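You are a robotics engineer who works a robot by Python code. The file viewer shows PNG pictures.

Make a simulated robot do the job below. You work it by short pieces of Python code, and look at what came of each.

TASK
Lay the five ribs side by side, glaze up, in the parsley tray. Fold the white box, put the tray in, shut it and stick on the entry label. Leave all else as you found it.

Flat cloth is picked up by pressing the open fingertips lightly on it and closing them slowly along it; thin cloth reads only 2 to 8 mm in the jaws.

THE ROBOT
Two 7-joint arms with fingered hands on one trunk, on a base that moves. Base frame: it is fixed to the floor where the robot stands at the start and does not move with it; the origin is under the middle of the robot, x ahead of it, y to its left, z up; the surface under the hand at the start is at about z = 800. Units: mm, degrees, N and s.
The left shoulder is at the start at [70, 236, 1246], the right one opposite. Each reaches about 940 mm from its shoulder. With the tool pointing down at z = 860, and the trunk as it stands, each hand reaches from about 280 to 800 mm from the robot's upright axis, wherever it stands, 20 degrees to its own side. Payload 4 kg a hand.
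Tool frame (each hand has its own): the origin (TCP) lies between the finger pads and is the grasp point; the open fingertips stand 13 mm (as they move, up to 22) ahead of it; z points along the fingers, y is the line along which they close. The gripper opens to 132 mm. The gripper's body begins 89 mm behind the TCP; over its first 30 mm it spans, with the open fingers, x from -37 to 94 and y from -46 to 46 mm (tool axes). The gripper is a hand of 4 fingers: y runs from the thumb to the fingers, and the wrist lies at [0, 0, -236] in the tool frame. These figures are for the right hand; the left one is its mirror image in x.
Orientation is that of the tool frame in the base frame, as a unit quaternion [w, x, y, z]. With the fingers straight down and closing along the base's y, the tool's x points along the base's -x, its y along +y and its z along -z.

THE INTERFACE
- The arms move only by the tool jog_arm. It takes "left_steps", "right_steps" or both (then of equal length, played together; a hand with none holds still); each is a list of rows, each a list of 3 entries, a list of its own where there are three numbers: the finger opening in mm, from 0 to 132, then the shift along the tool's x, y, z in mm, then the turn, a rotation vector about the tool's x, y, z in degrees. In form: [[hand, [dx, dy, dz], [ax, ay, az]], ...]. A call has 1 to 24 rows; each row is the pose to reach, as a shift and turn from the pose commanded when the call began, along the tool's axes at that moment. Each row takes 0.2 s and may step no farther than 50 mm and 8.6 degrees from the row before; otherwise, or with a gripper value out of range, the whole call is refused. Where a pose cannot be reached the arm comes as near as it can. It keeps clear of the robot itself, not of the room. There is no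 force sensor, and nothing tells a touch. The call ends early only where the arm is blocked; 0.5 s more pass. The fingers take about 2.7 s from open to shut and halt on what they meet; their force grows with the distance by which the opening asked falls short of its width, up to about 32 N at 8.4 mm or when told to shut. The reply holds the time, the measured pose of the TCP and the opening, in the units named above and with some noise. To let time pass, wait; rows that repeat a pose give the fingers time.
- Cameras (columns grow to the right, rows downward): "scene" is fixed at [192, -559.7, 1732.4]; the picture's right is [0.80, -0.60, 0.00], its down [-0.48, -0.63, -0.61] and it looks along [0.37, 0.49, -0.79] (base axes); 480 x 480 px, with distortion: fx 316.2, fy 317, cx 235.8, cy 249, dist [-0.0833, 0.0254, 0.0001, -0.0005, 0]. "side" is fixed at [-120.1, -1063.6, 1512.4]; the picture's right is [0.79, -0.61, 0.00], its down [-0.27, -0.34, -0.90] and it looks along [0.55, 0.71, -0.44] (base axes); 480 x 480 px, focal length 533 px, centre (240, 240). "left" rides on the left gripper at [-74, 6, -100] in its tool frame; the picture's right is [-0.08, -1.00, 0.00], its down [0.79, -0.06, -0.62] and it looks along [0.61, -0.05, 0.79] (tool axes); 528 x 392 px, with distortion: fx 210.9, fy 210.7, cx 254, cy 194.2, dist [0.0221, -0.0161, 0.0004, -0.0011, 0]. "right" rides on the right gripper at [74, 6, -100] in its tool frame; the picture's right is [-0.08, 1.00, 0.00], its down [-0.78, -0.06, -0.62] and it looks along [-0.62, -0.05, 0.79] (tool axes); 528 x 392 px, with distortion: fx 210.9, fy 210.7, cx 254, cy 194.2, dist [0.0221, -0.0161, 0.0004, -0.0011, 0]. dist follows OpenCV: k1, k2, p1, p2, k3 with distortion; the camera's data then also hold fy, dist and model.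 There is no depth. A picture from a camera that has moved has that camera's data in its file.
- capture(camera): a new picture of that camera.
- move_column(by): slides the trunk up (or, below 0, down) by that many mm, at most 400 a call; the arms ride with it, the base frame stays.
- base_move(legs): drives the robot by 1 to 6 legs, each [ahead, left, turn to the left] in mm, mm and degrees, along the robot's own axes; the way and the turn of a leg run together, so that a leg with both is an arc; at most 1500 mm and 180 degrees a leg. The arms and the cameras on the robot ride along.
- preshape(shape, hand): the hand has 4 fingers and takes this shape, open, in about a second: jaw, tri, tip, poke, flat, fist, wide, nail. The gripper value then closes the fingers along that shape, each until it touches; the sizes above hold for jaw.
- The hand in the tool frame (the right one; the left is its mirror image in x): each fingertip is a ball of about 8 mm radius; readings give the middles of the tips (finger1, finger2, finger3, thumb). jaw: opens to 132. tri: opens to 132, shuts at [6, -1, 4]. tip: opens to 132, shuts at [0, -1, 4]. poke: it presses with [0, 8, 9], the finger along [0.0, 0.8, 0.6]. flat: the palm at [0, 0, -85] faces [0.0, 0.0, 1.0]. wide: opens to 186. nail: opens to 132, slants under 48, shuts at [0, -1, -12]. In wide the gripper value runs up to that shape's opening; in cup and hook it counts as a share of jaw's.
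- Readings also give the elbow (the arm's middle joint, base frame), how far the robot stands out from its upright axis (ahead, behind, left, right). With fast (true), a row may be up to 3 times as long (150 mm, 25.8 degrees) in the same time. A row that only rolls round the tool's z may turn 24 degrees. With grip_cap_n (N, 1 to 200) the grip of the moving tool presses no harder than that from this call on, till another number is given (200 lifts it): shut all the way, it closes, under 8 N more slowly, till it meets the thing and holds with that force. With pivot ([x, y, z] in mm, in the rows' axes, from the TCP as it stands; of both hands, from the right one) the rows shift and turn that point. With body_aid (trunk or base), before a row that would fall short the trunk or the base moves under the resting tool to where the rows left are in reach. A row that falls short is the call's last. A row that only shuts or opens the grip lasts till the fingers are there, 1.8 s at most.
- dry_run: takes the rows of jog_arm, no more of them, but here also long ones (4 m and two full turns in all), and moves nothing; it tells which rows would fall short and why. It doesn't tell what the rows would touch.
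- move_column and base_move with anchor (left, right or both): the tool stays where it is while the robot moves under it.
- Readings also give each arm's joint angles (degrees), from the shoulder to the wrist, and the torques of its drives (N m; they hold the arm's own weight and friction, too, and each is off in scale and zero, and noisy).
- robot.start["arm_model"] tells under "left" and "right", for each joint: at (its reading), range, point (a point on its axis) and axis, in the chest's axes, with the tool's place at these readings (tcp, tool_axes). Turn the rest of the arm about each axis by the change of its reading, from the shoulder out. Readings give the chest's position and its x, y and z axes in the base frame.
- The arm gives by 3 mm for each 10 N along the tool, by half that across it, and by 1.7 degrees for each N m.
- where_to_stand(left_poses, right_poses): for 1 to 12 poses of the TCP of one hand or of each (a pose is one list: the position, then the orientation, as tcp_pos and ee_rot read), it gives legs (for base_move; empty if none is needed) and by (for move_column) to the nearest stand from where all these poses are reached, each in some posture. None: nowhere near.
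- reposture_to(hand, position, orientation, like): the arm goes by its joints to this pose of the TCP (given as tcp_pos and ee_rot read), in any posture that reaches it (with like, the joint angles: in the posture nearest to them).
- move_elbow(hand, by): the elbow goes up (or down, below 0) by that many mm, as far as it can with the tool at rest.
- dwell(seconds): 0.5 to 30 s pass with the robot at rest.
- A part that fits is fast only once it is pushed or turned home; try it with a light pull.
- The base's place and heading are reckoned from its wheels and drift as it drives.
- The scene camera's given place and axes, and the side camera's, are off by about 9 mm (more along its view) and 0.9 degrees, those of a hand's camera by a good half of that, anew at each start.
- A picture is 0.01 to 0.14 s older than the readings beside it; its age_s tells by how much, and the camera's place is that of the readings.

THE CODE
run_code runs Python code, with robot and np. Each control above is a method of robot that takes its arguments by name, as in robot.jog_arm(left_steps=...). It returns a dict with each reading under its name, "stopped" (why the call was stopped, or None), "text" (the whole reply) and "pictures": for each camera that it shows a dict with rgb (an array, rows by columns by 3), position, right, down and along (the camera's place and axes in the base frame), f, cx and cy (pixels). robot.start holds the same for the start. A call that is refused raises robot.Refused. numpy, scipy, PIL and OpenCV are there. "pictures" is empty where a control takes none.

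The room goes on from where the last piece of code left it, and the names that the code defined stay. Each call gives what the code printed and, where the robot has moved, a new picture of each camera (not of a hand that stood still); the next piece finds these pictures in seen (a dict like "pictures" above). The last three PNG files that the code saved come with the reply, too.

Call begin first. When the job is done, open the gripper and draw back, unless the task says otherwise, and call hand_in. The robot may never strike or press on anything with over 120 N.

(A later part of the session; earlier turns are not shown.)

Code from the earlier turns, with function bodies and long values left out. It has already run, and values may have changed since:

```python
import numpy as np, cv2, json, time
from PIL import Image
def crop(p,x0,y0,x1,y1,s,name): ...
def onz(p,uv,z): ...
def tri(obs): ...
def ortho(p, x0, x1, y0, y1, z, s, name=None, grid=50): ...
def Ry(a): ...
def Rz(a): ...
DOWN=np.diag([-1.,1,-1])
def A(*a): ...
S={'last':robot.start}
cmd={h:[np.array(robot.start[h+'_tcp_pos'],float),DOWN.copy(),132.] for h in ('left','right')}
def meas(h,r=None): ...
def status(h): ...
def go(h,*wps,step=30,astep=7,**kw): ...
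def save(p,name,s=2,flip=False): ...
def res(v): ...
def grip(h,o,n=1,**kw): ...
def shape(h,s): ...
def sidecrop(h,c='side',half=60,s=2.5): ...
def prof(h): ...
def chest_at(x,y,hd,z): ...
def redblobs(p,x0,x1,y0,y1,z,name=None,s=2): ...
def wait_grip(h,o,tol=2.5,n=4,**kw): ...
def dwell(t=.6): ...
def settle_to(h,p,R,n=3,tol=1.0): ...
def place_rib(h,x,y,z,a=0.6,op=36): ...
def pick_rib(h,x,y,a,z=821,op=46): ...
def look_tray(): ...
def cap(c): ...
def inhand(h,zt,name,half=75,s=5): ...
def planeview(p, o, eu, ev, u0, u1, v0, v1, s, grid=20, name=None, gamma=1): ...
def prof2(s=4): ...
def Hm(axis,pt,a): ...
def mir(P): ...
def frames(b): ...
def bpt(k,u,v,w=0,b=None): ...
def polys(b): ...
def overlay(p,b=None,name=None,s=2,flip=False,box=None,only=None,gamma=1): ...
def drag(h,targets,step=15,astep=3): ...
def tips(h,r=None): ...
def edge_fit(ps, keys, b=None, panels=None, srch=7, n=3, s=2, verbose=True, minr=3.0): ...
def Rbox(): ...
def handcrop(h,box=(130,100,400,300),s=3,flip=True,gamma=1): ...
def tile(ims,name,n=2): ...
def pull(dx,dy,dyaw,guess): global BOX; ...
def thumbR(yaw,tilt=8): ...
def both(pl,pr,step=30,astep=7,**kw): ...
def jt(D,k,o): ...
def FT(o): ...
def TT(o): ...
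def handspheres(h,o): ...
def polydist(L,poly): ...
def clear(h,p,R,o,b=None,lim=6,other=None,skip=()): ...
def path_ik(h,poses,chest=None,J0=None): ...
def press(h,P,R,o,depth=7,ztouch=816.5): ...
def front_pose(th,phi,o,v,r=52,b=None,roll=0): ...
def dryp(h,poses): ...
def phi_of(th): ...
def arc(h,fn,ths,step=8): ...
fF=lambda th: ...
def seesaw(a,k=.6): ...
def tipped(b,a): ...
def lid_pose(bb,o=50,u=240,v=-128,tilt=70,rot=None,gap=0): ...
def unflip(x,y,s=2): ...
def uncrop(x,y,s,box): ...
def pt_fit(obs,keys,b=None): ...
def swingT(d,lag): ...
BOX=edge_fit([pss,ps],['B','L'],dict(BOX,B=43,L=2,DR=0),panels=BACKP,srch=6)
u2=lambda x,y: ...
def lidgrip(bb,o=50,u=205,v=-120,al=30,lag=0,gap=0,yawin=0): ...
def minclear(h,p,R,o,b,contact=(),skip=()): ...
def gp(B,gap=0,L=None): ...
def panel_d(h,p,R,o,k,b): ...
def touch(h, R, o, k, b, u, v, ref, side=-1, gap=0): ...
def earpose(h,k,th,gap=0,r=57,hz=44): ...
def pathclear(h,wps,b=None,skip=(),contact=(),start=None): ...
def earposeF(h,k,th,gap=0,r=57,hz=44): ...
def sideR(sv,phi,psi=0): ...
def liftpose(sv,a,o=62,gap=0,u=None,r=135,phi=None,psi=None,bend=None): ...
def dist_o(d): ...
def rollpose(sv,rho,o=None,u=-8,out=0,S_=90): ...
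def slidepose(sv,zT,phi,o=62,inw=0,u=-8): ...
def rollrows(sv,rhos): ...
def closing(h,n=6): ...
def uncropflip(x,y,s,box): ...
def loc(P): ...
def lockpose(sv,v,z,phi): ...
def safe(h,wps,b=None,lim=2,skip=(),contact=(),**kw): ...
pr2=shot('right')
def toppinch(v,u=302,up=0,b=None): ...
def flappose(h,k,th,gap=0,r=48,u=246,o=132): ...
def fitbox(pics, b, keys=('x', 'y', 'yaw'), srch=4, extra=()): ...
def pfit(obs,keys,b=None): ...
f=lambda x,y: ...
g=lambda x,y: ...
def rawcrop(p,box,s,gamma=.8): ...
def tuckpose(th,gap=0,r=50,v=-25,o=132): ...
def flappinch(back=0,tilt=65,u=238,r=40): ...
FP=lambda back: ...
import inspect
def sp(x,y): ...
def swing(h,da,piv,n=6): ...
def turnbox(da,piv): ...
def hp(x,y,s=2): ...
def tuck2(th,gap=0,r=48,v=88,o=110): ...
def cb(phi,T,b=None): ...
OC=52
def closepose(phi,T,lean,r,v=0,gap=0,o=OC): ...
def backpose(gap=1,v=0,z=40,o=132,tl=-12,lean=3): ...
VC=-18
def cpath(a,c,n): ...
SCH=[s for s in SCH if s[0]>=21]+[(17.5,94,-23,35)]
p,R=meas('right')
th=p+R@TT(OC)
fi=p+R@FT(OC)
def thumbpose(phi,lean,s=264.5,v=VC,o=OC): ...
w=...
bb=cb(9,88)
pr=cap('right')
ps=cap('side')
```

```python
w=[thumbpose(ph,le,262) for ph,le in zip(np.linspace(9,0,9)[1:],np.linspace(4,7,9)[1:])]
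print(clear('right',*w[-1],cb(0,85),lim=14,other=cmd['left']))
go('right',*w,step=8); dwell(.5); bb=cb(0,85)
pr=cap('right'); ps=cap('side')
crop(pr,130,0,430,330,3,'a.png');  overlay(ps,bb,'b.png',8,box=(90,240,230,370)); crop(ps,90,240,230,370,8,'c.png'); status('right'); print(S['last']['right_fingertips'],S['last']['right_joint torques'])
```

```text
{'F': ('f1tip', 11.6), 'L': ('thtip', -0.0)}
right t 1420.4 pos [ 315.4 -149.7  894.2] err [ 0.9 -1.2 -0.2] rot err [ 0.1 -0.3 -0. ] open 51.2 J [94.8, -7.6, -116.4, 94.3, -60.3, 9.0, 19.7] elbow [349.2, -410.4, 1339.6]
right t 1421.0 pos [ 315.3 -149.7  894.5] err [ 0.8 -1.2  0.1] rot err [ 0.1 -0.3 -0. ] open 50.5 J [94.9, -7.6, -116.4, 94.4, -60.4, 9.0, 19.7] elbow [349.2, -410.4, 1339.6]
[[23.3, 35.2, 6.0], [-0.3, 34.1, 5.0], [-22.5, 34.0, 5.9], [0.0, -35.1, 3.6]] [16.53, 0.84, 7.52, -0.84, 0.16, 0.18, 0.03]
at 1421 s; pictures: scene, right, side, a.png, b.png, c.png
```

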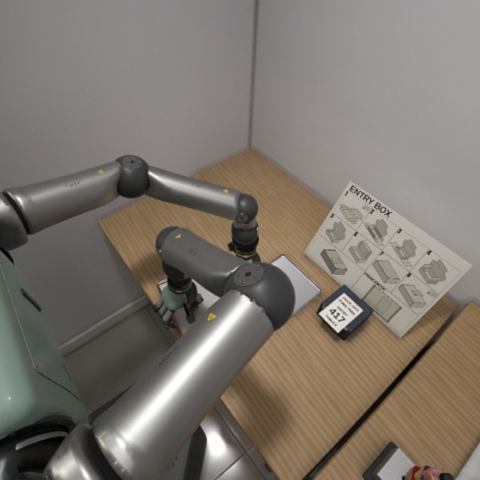

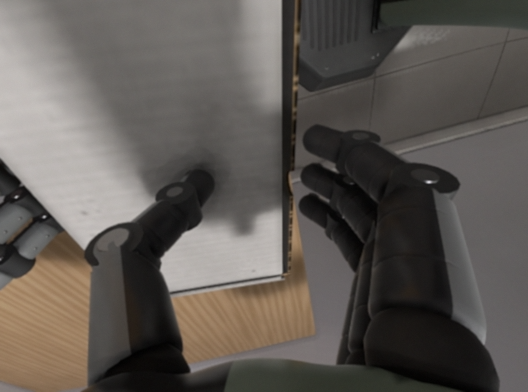

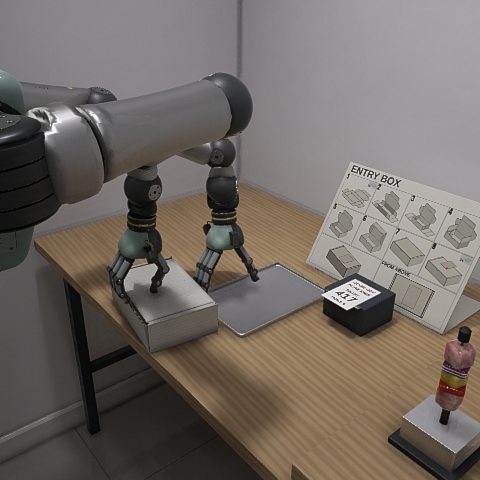

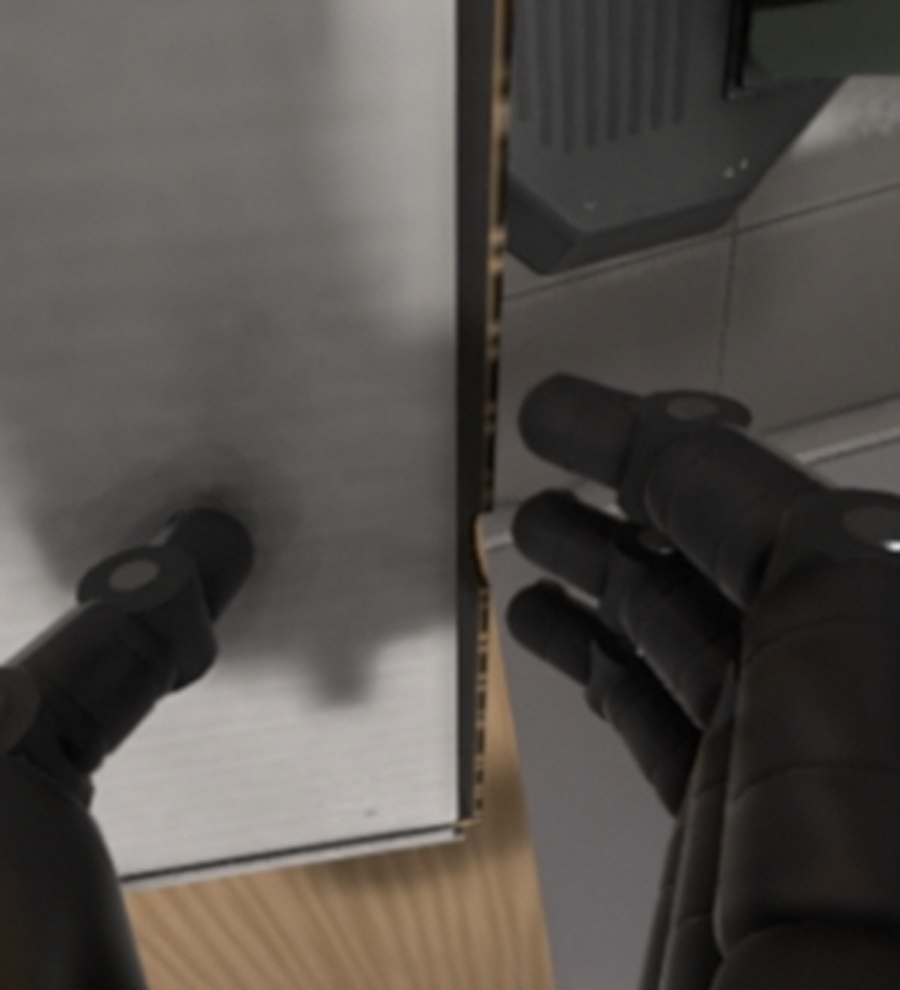

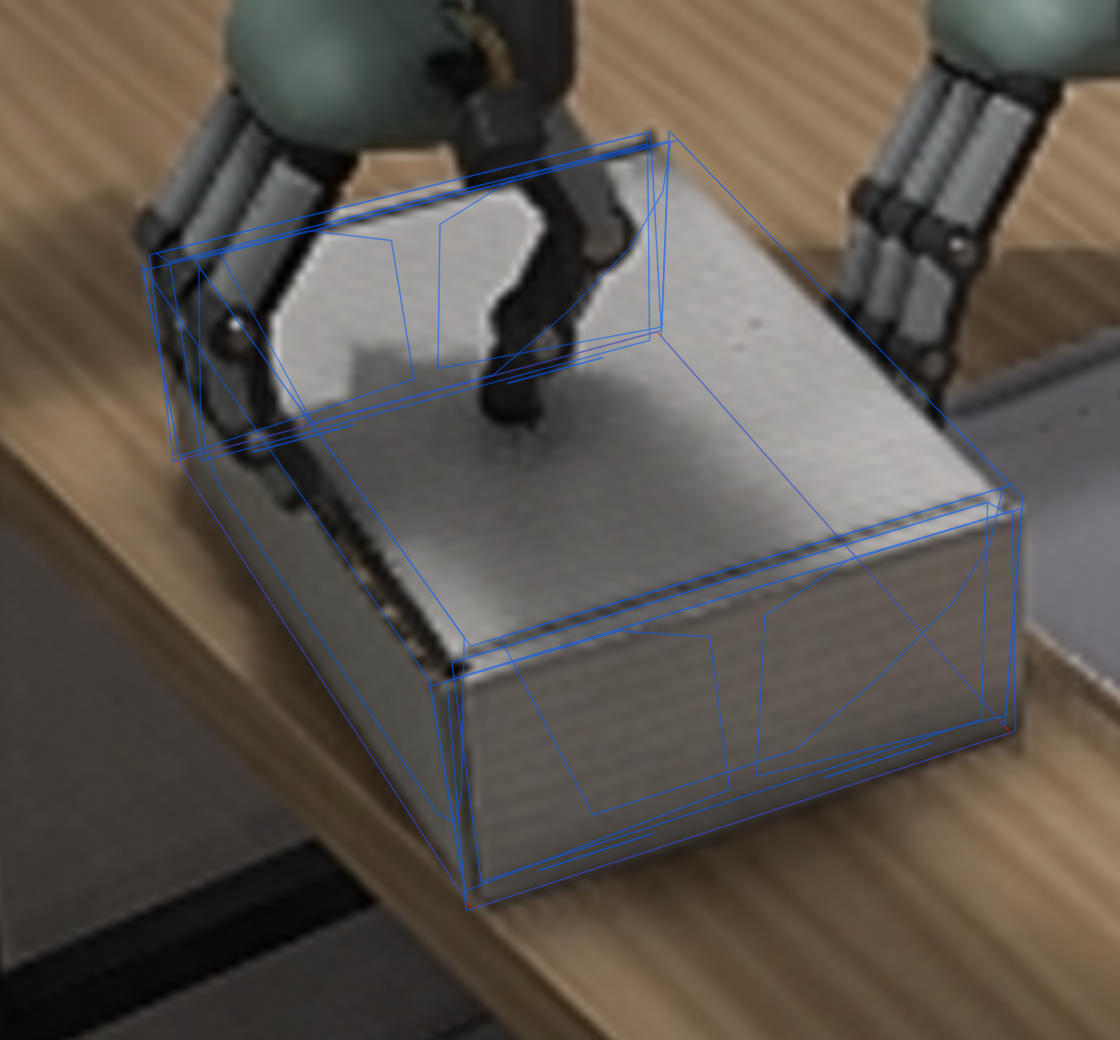

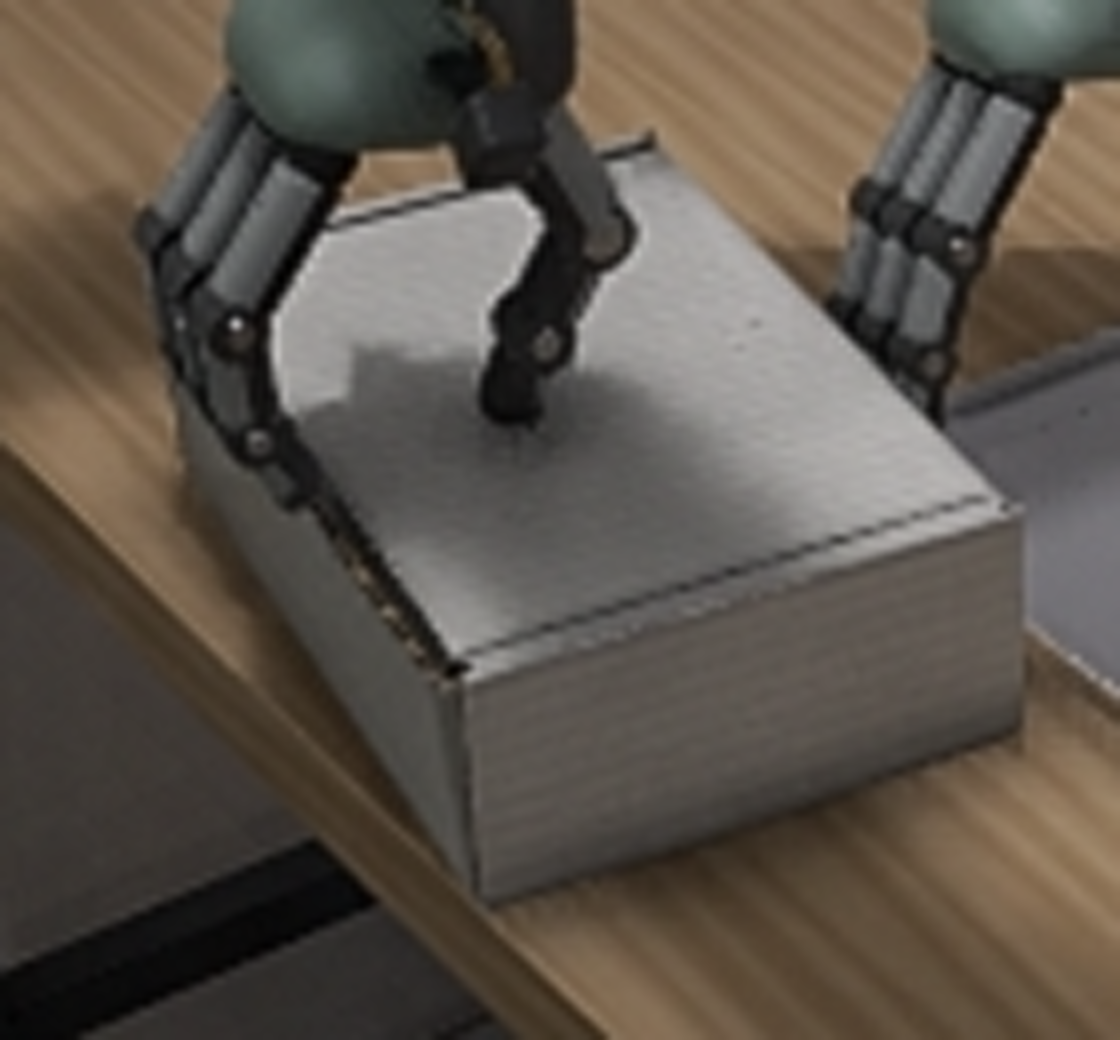

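```python
go('right',thumbpose(-.6,7,262),thumbpose(-1.2,7,262),step=3); dwell(1.0)
ps1=cap('side'); status('right'); print(S['last']['right_joint torques'])
p,R,o=cmd['right']
go('right',(p+A(0,0,11),R,o),step=2); dwell(2)
ps=cap('side'); pr=cap('right')
def cr(p,b,s): return cv2.resize(np.ascontiguousarray(p['rgb'][b[1]:b[3],b[0]:b[2]]),None,fx=s,fy=s,interpolation=cv2.INTER_CUBIC)
Image.fromarray(np.hstack([cr(ps1,(100,250,230,360),6),cr(ps,(100,250,230,360),6)])).save('a.png')
crop(pr,130,0,430,330,3,'b.png'); print(S['last']['right_joint torques'])
```

```text
right t 1422.5 pos [ 318.  -148.6  892.5] err [ 3.7 -0.1  0.4] rot err [-0.  -0.2  0.1] open 51.8 J [94.6, -7.6, -116.6, 94.1, -60.2, 8.9, 19.5] elbow [349.4, -405.4, 1335.8]
right t 1423.5 pos [ 318.1 -148.5  892.5] err [3.8 0.  0.4] rot err [ 0.1 -0.3 -0. ] open 51.2 J [94.6, -7.6, -116.6, 94.1, -60.2, 8.8, 19.5] elbow [349.4, -405.4, 1335.8]
[17.09, -0.18, 7.68, 0.16, 0.16, 0.27, 0.04]
right t 1425.1 pos [ 316.1 -148.6  903.1] err [ 1.8 -0.1 -0. ] rot err [ 0.1 -0.1 -0. ] open 52.3 J [95.7, -7.2, -115.5, 94.9, -61.0, 9.7, 19.9] elbow [350.9, -410.9, 1338.0]
[17.83, 0.57, 7.48, -0.15, 0.03, 0.09, 0.06]
at 1427 s; pictures: scene, right, side, a.png, b.png
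```

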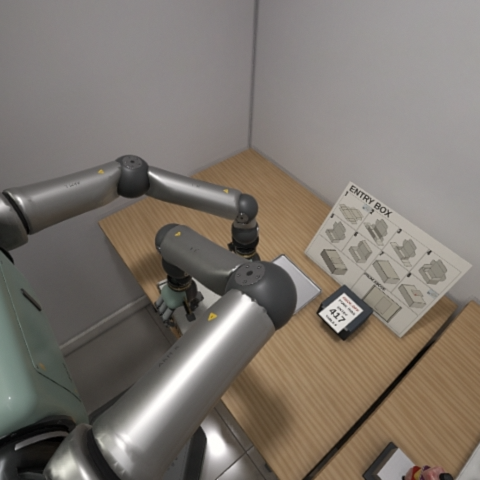

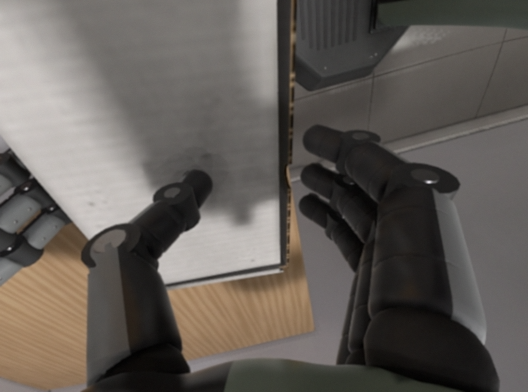

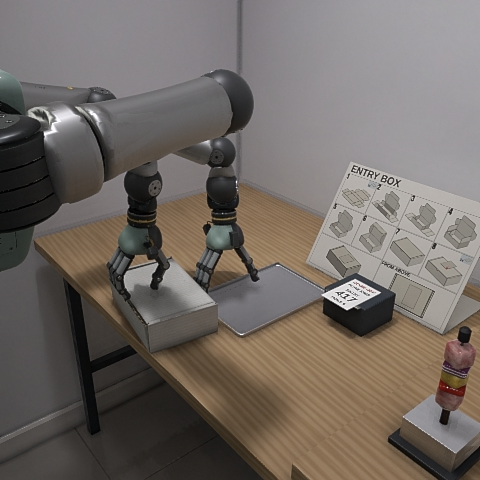

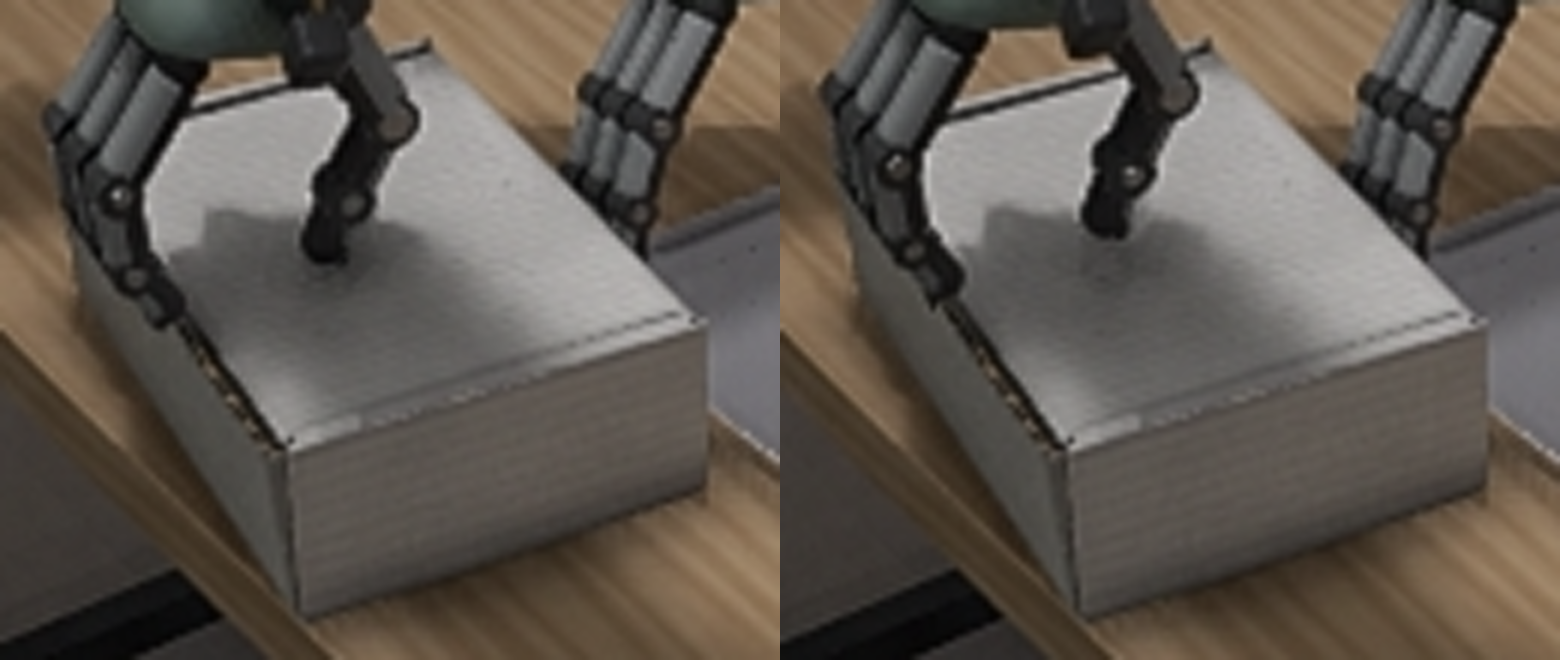

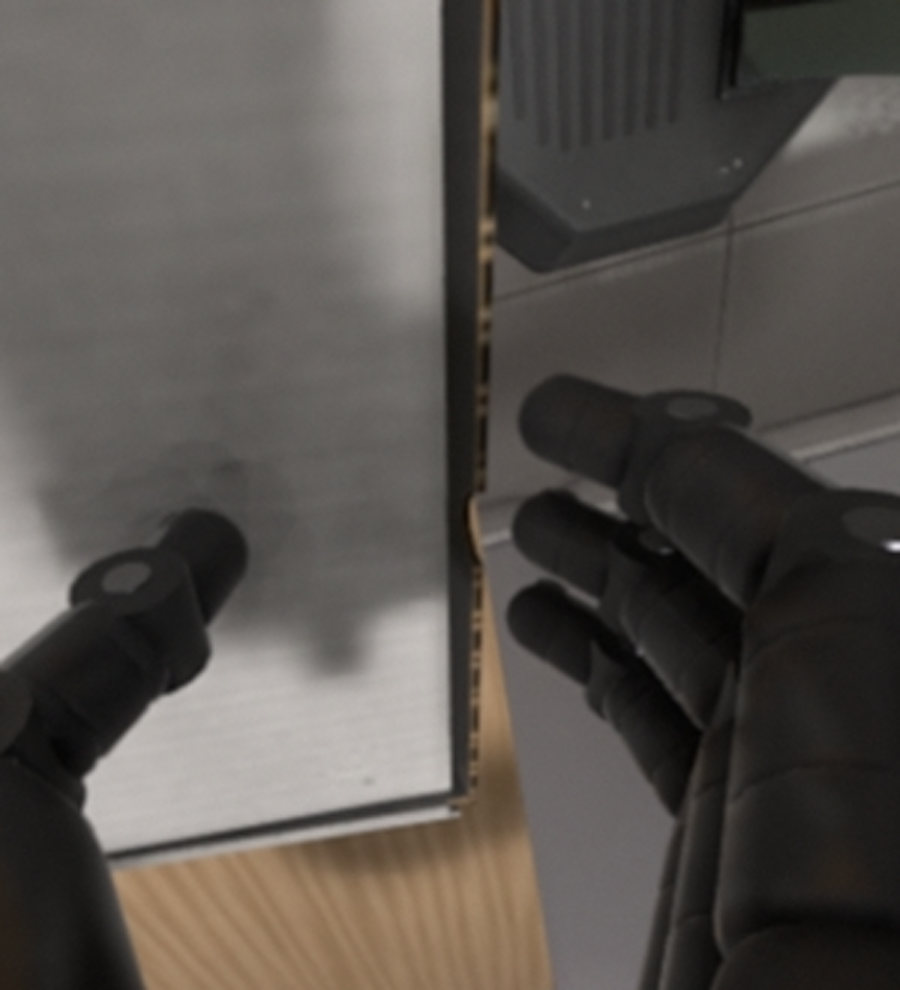

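```python
BOX.update(cb(-1,86)); BOX['B']=88; BOX['L']=93
p,R,o=cmd['left']; bu=Rbox()[:,0]
safe('left',[(p+bu*12,R,o),(p+bu*15+A(0,30,90),R,o),(A(540,110,990),R,o)],lim=-1,step=25)
p,R,o=cmd['right']
go('right',(p+A(0,-10,120),R,110))
ps=cap('side'); crop(ps,295,150,480,345,6,'a.png'); pc=cap('scene'); crop(pc,290,170,480,350,6,'b.png'); pr=cap('right'); overlay(pr,BOX,'c.png',2)
```

```text
left t 1430.9 pos [538.7 109.9 992.4] err [-1.3 -0.1  2.4] rot err [-0.2 -0.  -0.2] open 132.1 J [102.2, 43.0, -118.0, 67.8, -74.2, 27.9, -73.5] elbow [278.6, 205.9, 1362.0]
right t 1432.5 pos [ 317.1 -157.5 1023. ] err [ 2.8  1.  -0.1] rot err [ 0.1 -0.1 -0. ] open 109.6 J [108.2, -1.7, -105.0, 103.2, -67.8, 20.3, 23.8] elbow [338.8, -442.3, 1416.9]
at 1433 s; pictures: scene, right, left, side, a.png, b.png, c.png
```

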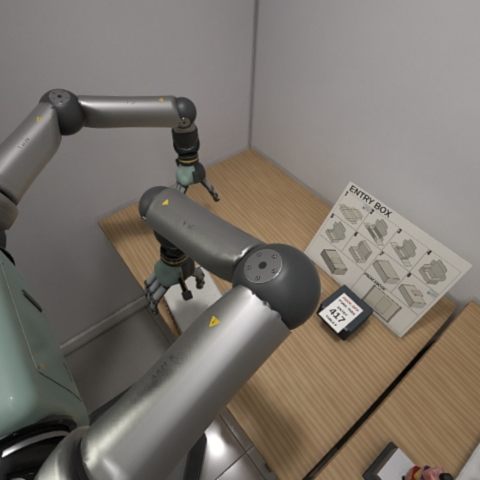

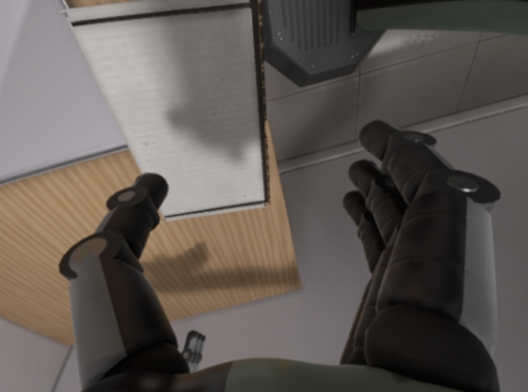

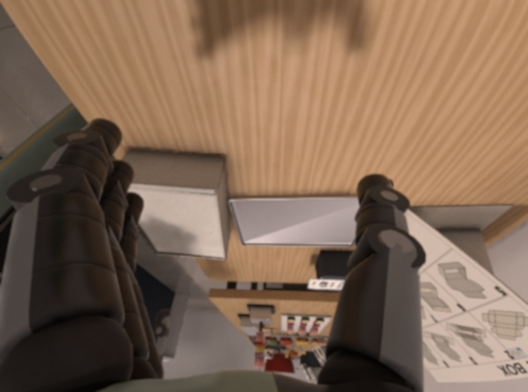

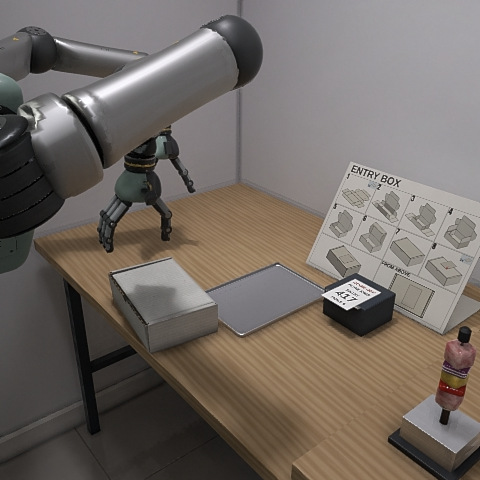

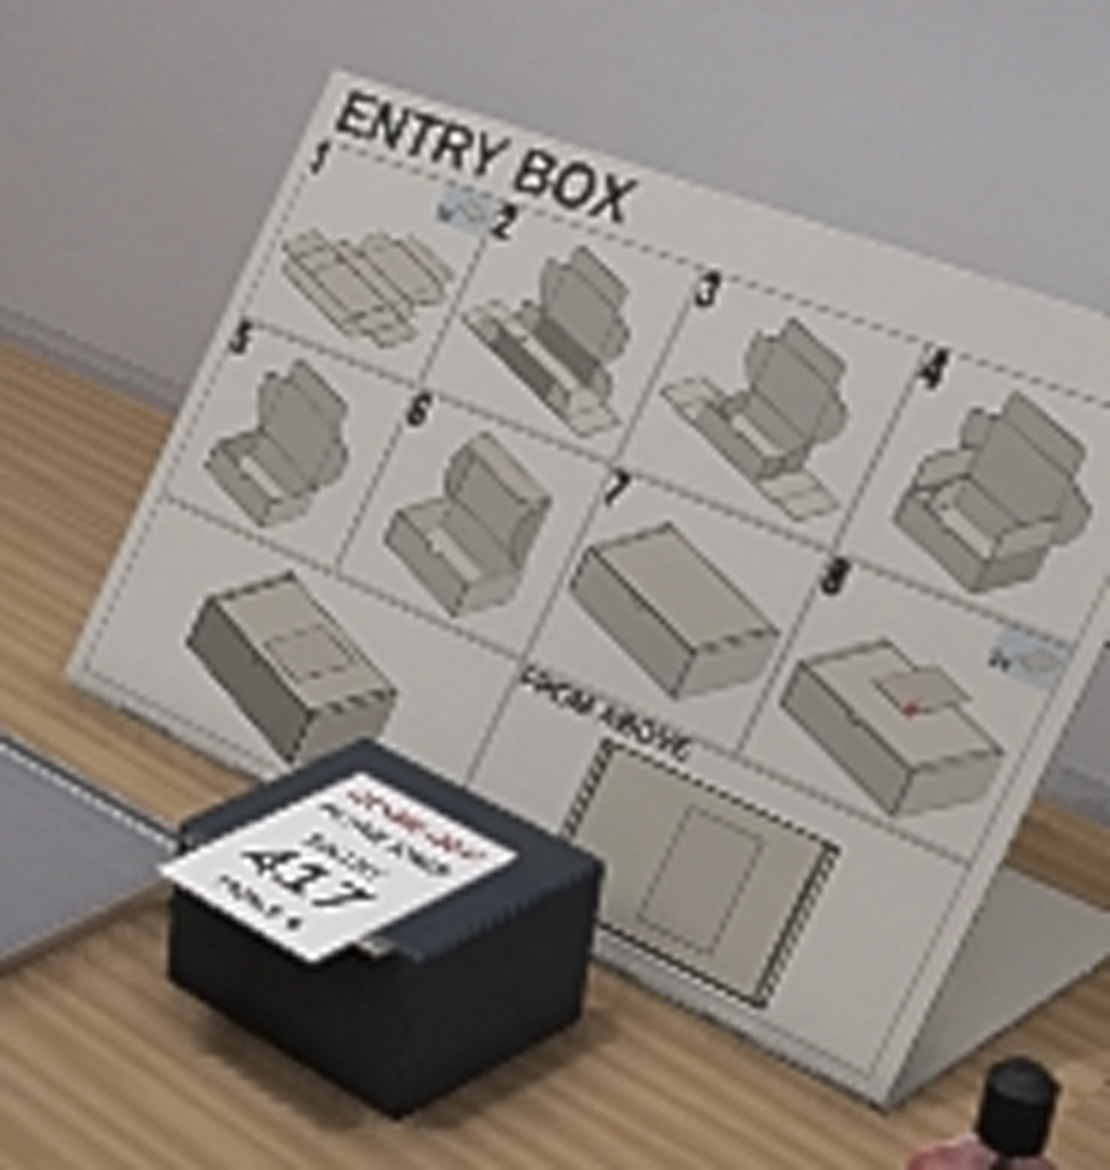

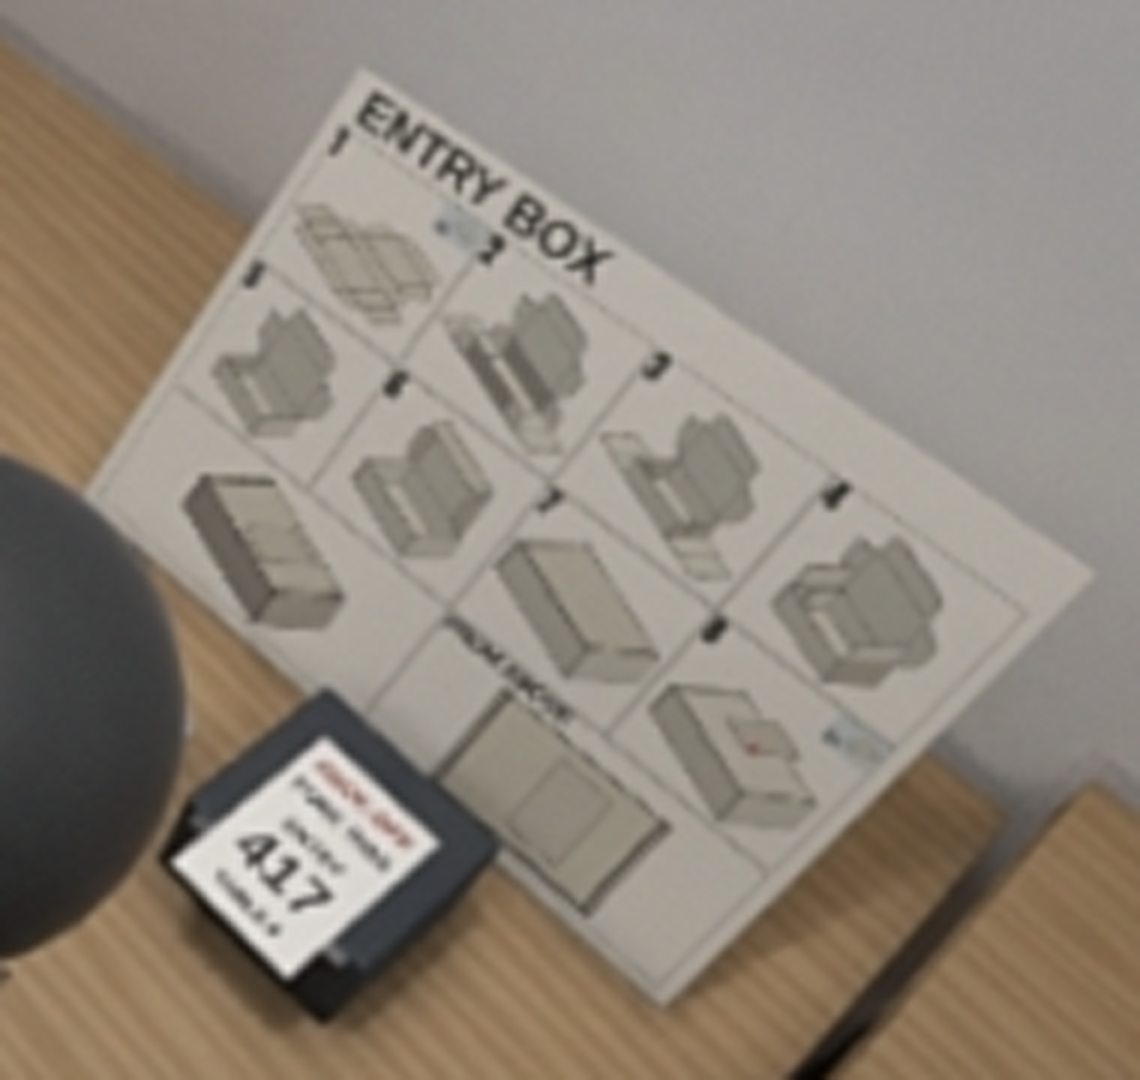

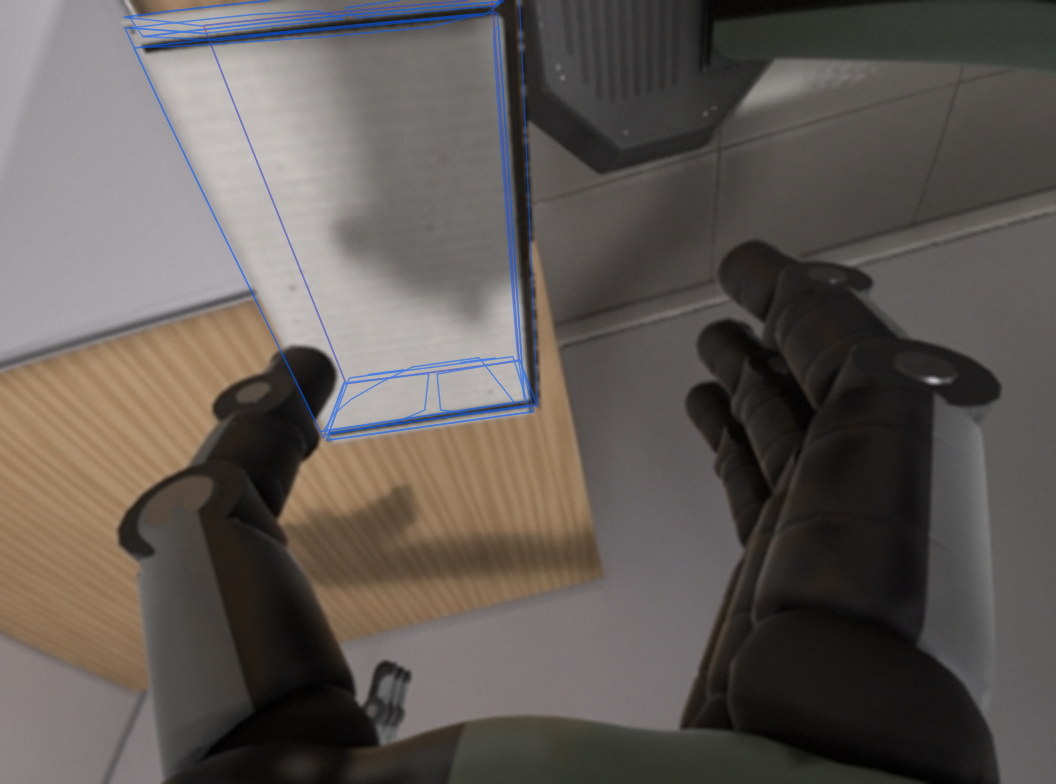

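```python
R1=Ry(-15)@DOWN
dryp('right',[(A(480,-350,1040),Ry(-8)@Rz(45)@DOWN),(A(700,-440,1000),R1)])
go('right',(A(480,-350,1040),Ry(-8)@Rz(45)@DOWN,132),(A(700,-440,1000),R1,132)); dwell(.5)
pr1=cap('right'); save(pr1,'a.png',3,True)
```

```text
every row is in reach
right t 1437.4 pos [ 701.1 -441.2 1002.9] err [ 1.1 -1.2  2.9] rot err [-0.1 -0.3 -0. ] open 130.7 J [98.1, 14.8, -116.5, 49.4, -63.4, 12.2, 39.4] elbow [348.0, -545.5, 1355.3]
at 1438 s; pictures: scene, right, side, a.png
```

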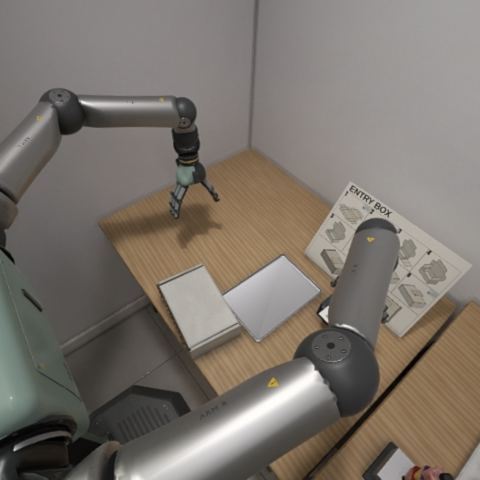

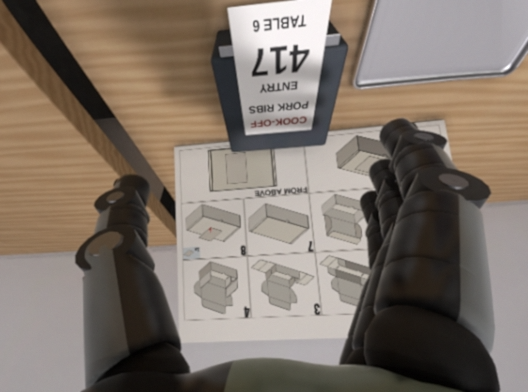

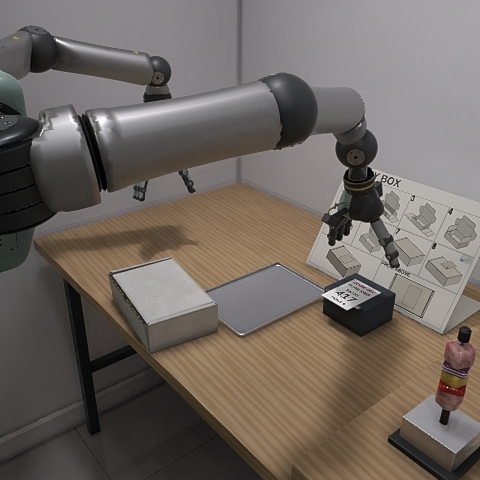

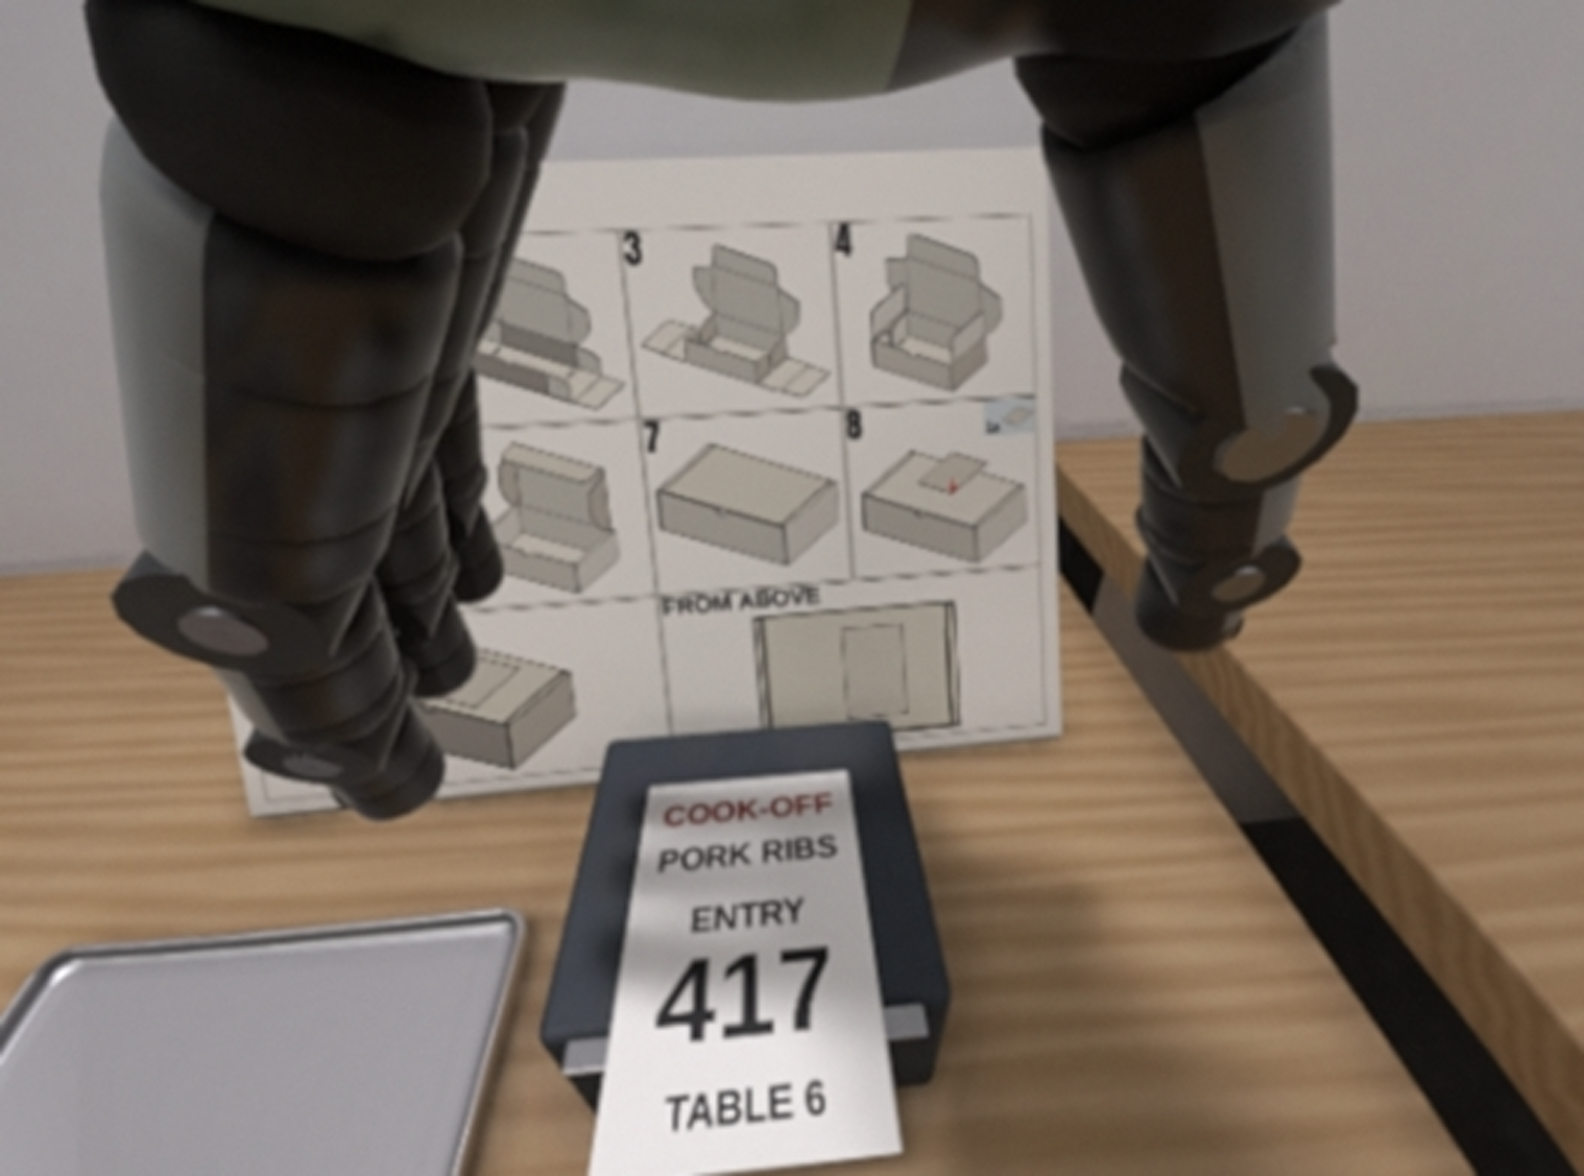

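```python
R2=Ry(-5)@DOWN
go('right',(A(770,-490,955),R2,132)); dwell(.5)
pr2=cap('right'); 
go('right',(A(640,-425,960),DOWN,132)); dwell(.5)
pr3=cap('right'); save(pr3,'b.png',3,True)
crop(pr2['rgb'][::-1,::-1],190,130,380,290,7,'a.png')
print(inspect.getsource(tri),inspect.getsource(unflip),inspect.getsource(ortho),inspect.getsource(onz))
```

```text
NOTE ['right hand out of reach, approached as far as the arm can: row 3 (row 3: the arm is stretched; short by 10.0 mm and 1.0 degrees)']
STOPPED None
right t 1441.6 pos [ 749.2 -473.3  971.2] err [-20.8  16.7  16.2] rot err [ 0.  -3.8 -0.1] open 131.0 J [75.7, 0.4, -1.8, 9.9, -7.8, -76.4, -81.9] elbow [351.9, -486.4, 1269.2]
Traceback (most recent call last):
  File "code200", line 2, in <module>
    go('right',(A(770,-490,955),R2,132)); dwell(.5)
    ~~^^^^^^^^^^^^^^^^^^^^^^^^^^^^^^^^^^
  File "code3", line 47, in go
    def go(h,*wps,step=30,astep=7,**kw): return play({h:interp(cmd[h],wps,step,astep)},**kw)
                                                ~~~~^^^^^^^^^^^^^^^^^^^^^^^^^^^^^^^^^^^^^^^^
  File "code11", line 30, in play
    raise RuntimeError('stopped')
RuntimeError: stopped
at 1442 s; pictures: scene, right, side
```

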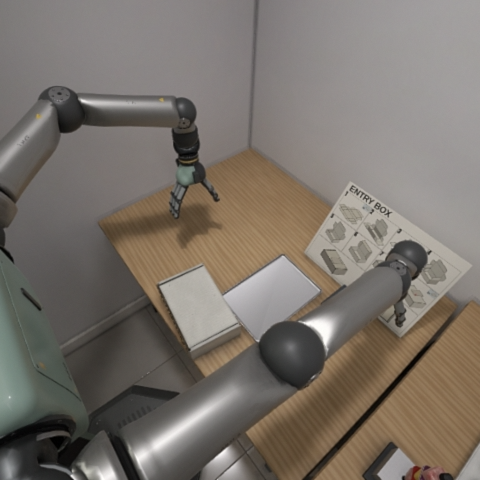

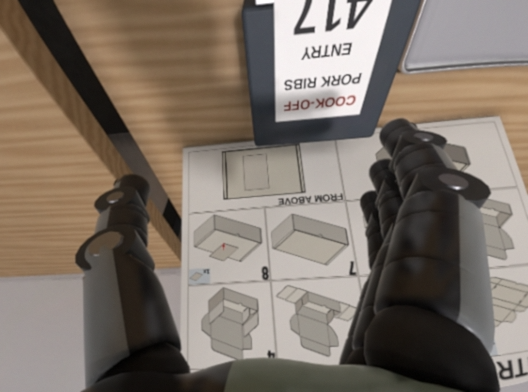

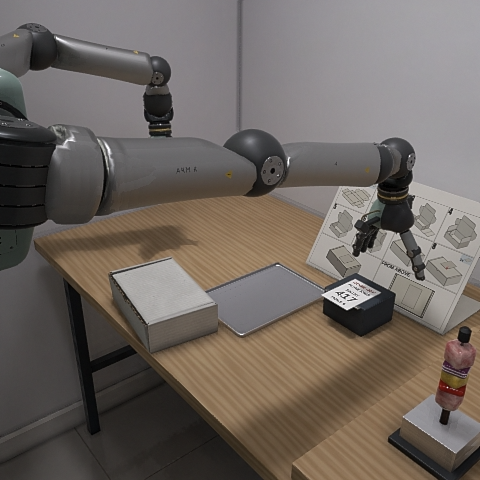

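```python
dwell(.5); pr2=cap('right')
crop(pr2['rgb'][::-1,::-1],200,170,330,270,10,'a.png')
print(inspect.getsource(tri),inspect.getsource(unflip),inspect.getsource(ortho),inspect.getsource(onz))
dryp('right',[(A(700,-455,990),Ry(-10)@DOWN),(A(640,-425,975),Ry(-3)@DOWN)])
go('right',(A(700,-455,990),Ry(-10)@DOWN,132),(A(640,-425,975),Ry(-3)@DOWN,132),step=20); dwell(.5)
pr3=cap('right'); save(pr3,'b.png',3,True)
```

```text
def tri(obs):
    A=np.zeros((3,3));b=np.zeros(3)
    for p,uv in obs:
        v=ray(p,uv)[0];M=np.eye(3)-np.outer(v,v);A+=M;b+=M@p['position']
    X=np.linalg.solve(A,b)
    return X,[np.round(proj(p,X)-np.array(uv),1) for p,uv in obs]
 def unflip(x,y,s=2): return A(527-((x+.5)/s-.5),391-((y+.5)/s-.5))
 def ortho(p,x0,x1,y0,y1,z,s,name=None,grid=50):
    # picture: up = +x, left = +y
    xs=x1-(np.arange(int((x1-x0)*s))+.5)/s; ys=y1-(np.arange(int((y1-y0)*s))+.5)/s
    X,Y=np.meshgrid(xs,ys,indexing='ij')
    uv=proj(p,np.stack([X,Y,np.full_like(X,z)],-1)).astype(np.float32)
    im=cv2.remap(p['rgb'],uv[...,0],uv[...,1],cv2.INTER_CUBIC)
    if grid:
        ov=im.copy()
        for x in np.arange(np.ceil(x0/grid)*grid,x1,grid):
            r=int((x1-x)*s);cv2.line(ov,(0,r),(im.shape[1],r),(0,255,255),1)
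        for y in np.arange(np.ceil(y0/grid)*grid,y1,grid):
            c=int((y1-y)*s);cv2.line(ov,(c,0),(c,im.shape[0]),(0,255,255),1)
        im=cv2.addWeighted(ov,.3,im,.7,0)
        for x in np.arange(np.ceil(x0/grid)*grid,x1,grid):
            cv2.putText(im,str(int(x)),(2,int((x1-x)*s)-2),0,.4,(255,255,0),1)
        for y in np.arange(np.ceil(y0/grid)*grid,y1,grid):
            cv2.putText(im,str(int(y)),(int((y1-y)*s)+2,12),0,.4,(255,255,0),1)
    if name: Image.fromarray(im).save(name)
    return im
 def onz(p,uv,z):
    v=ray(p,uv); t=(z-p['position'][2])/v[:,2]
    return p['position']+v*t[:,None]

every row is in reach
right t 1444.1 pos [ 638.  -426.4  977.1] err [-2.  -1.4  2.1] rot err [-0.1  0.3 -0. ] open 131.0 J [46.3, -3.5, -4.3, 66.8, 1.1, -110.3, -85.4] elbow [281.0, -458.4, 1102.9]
at 1445 s; pictures: scene, right, side, a.png, b.png
```

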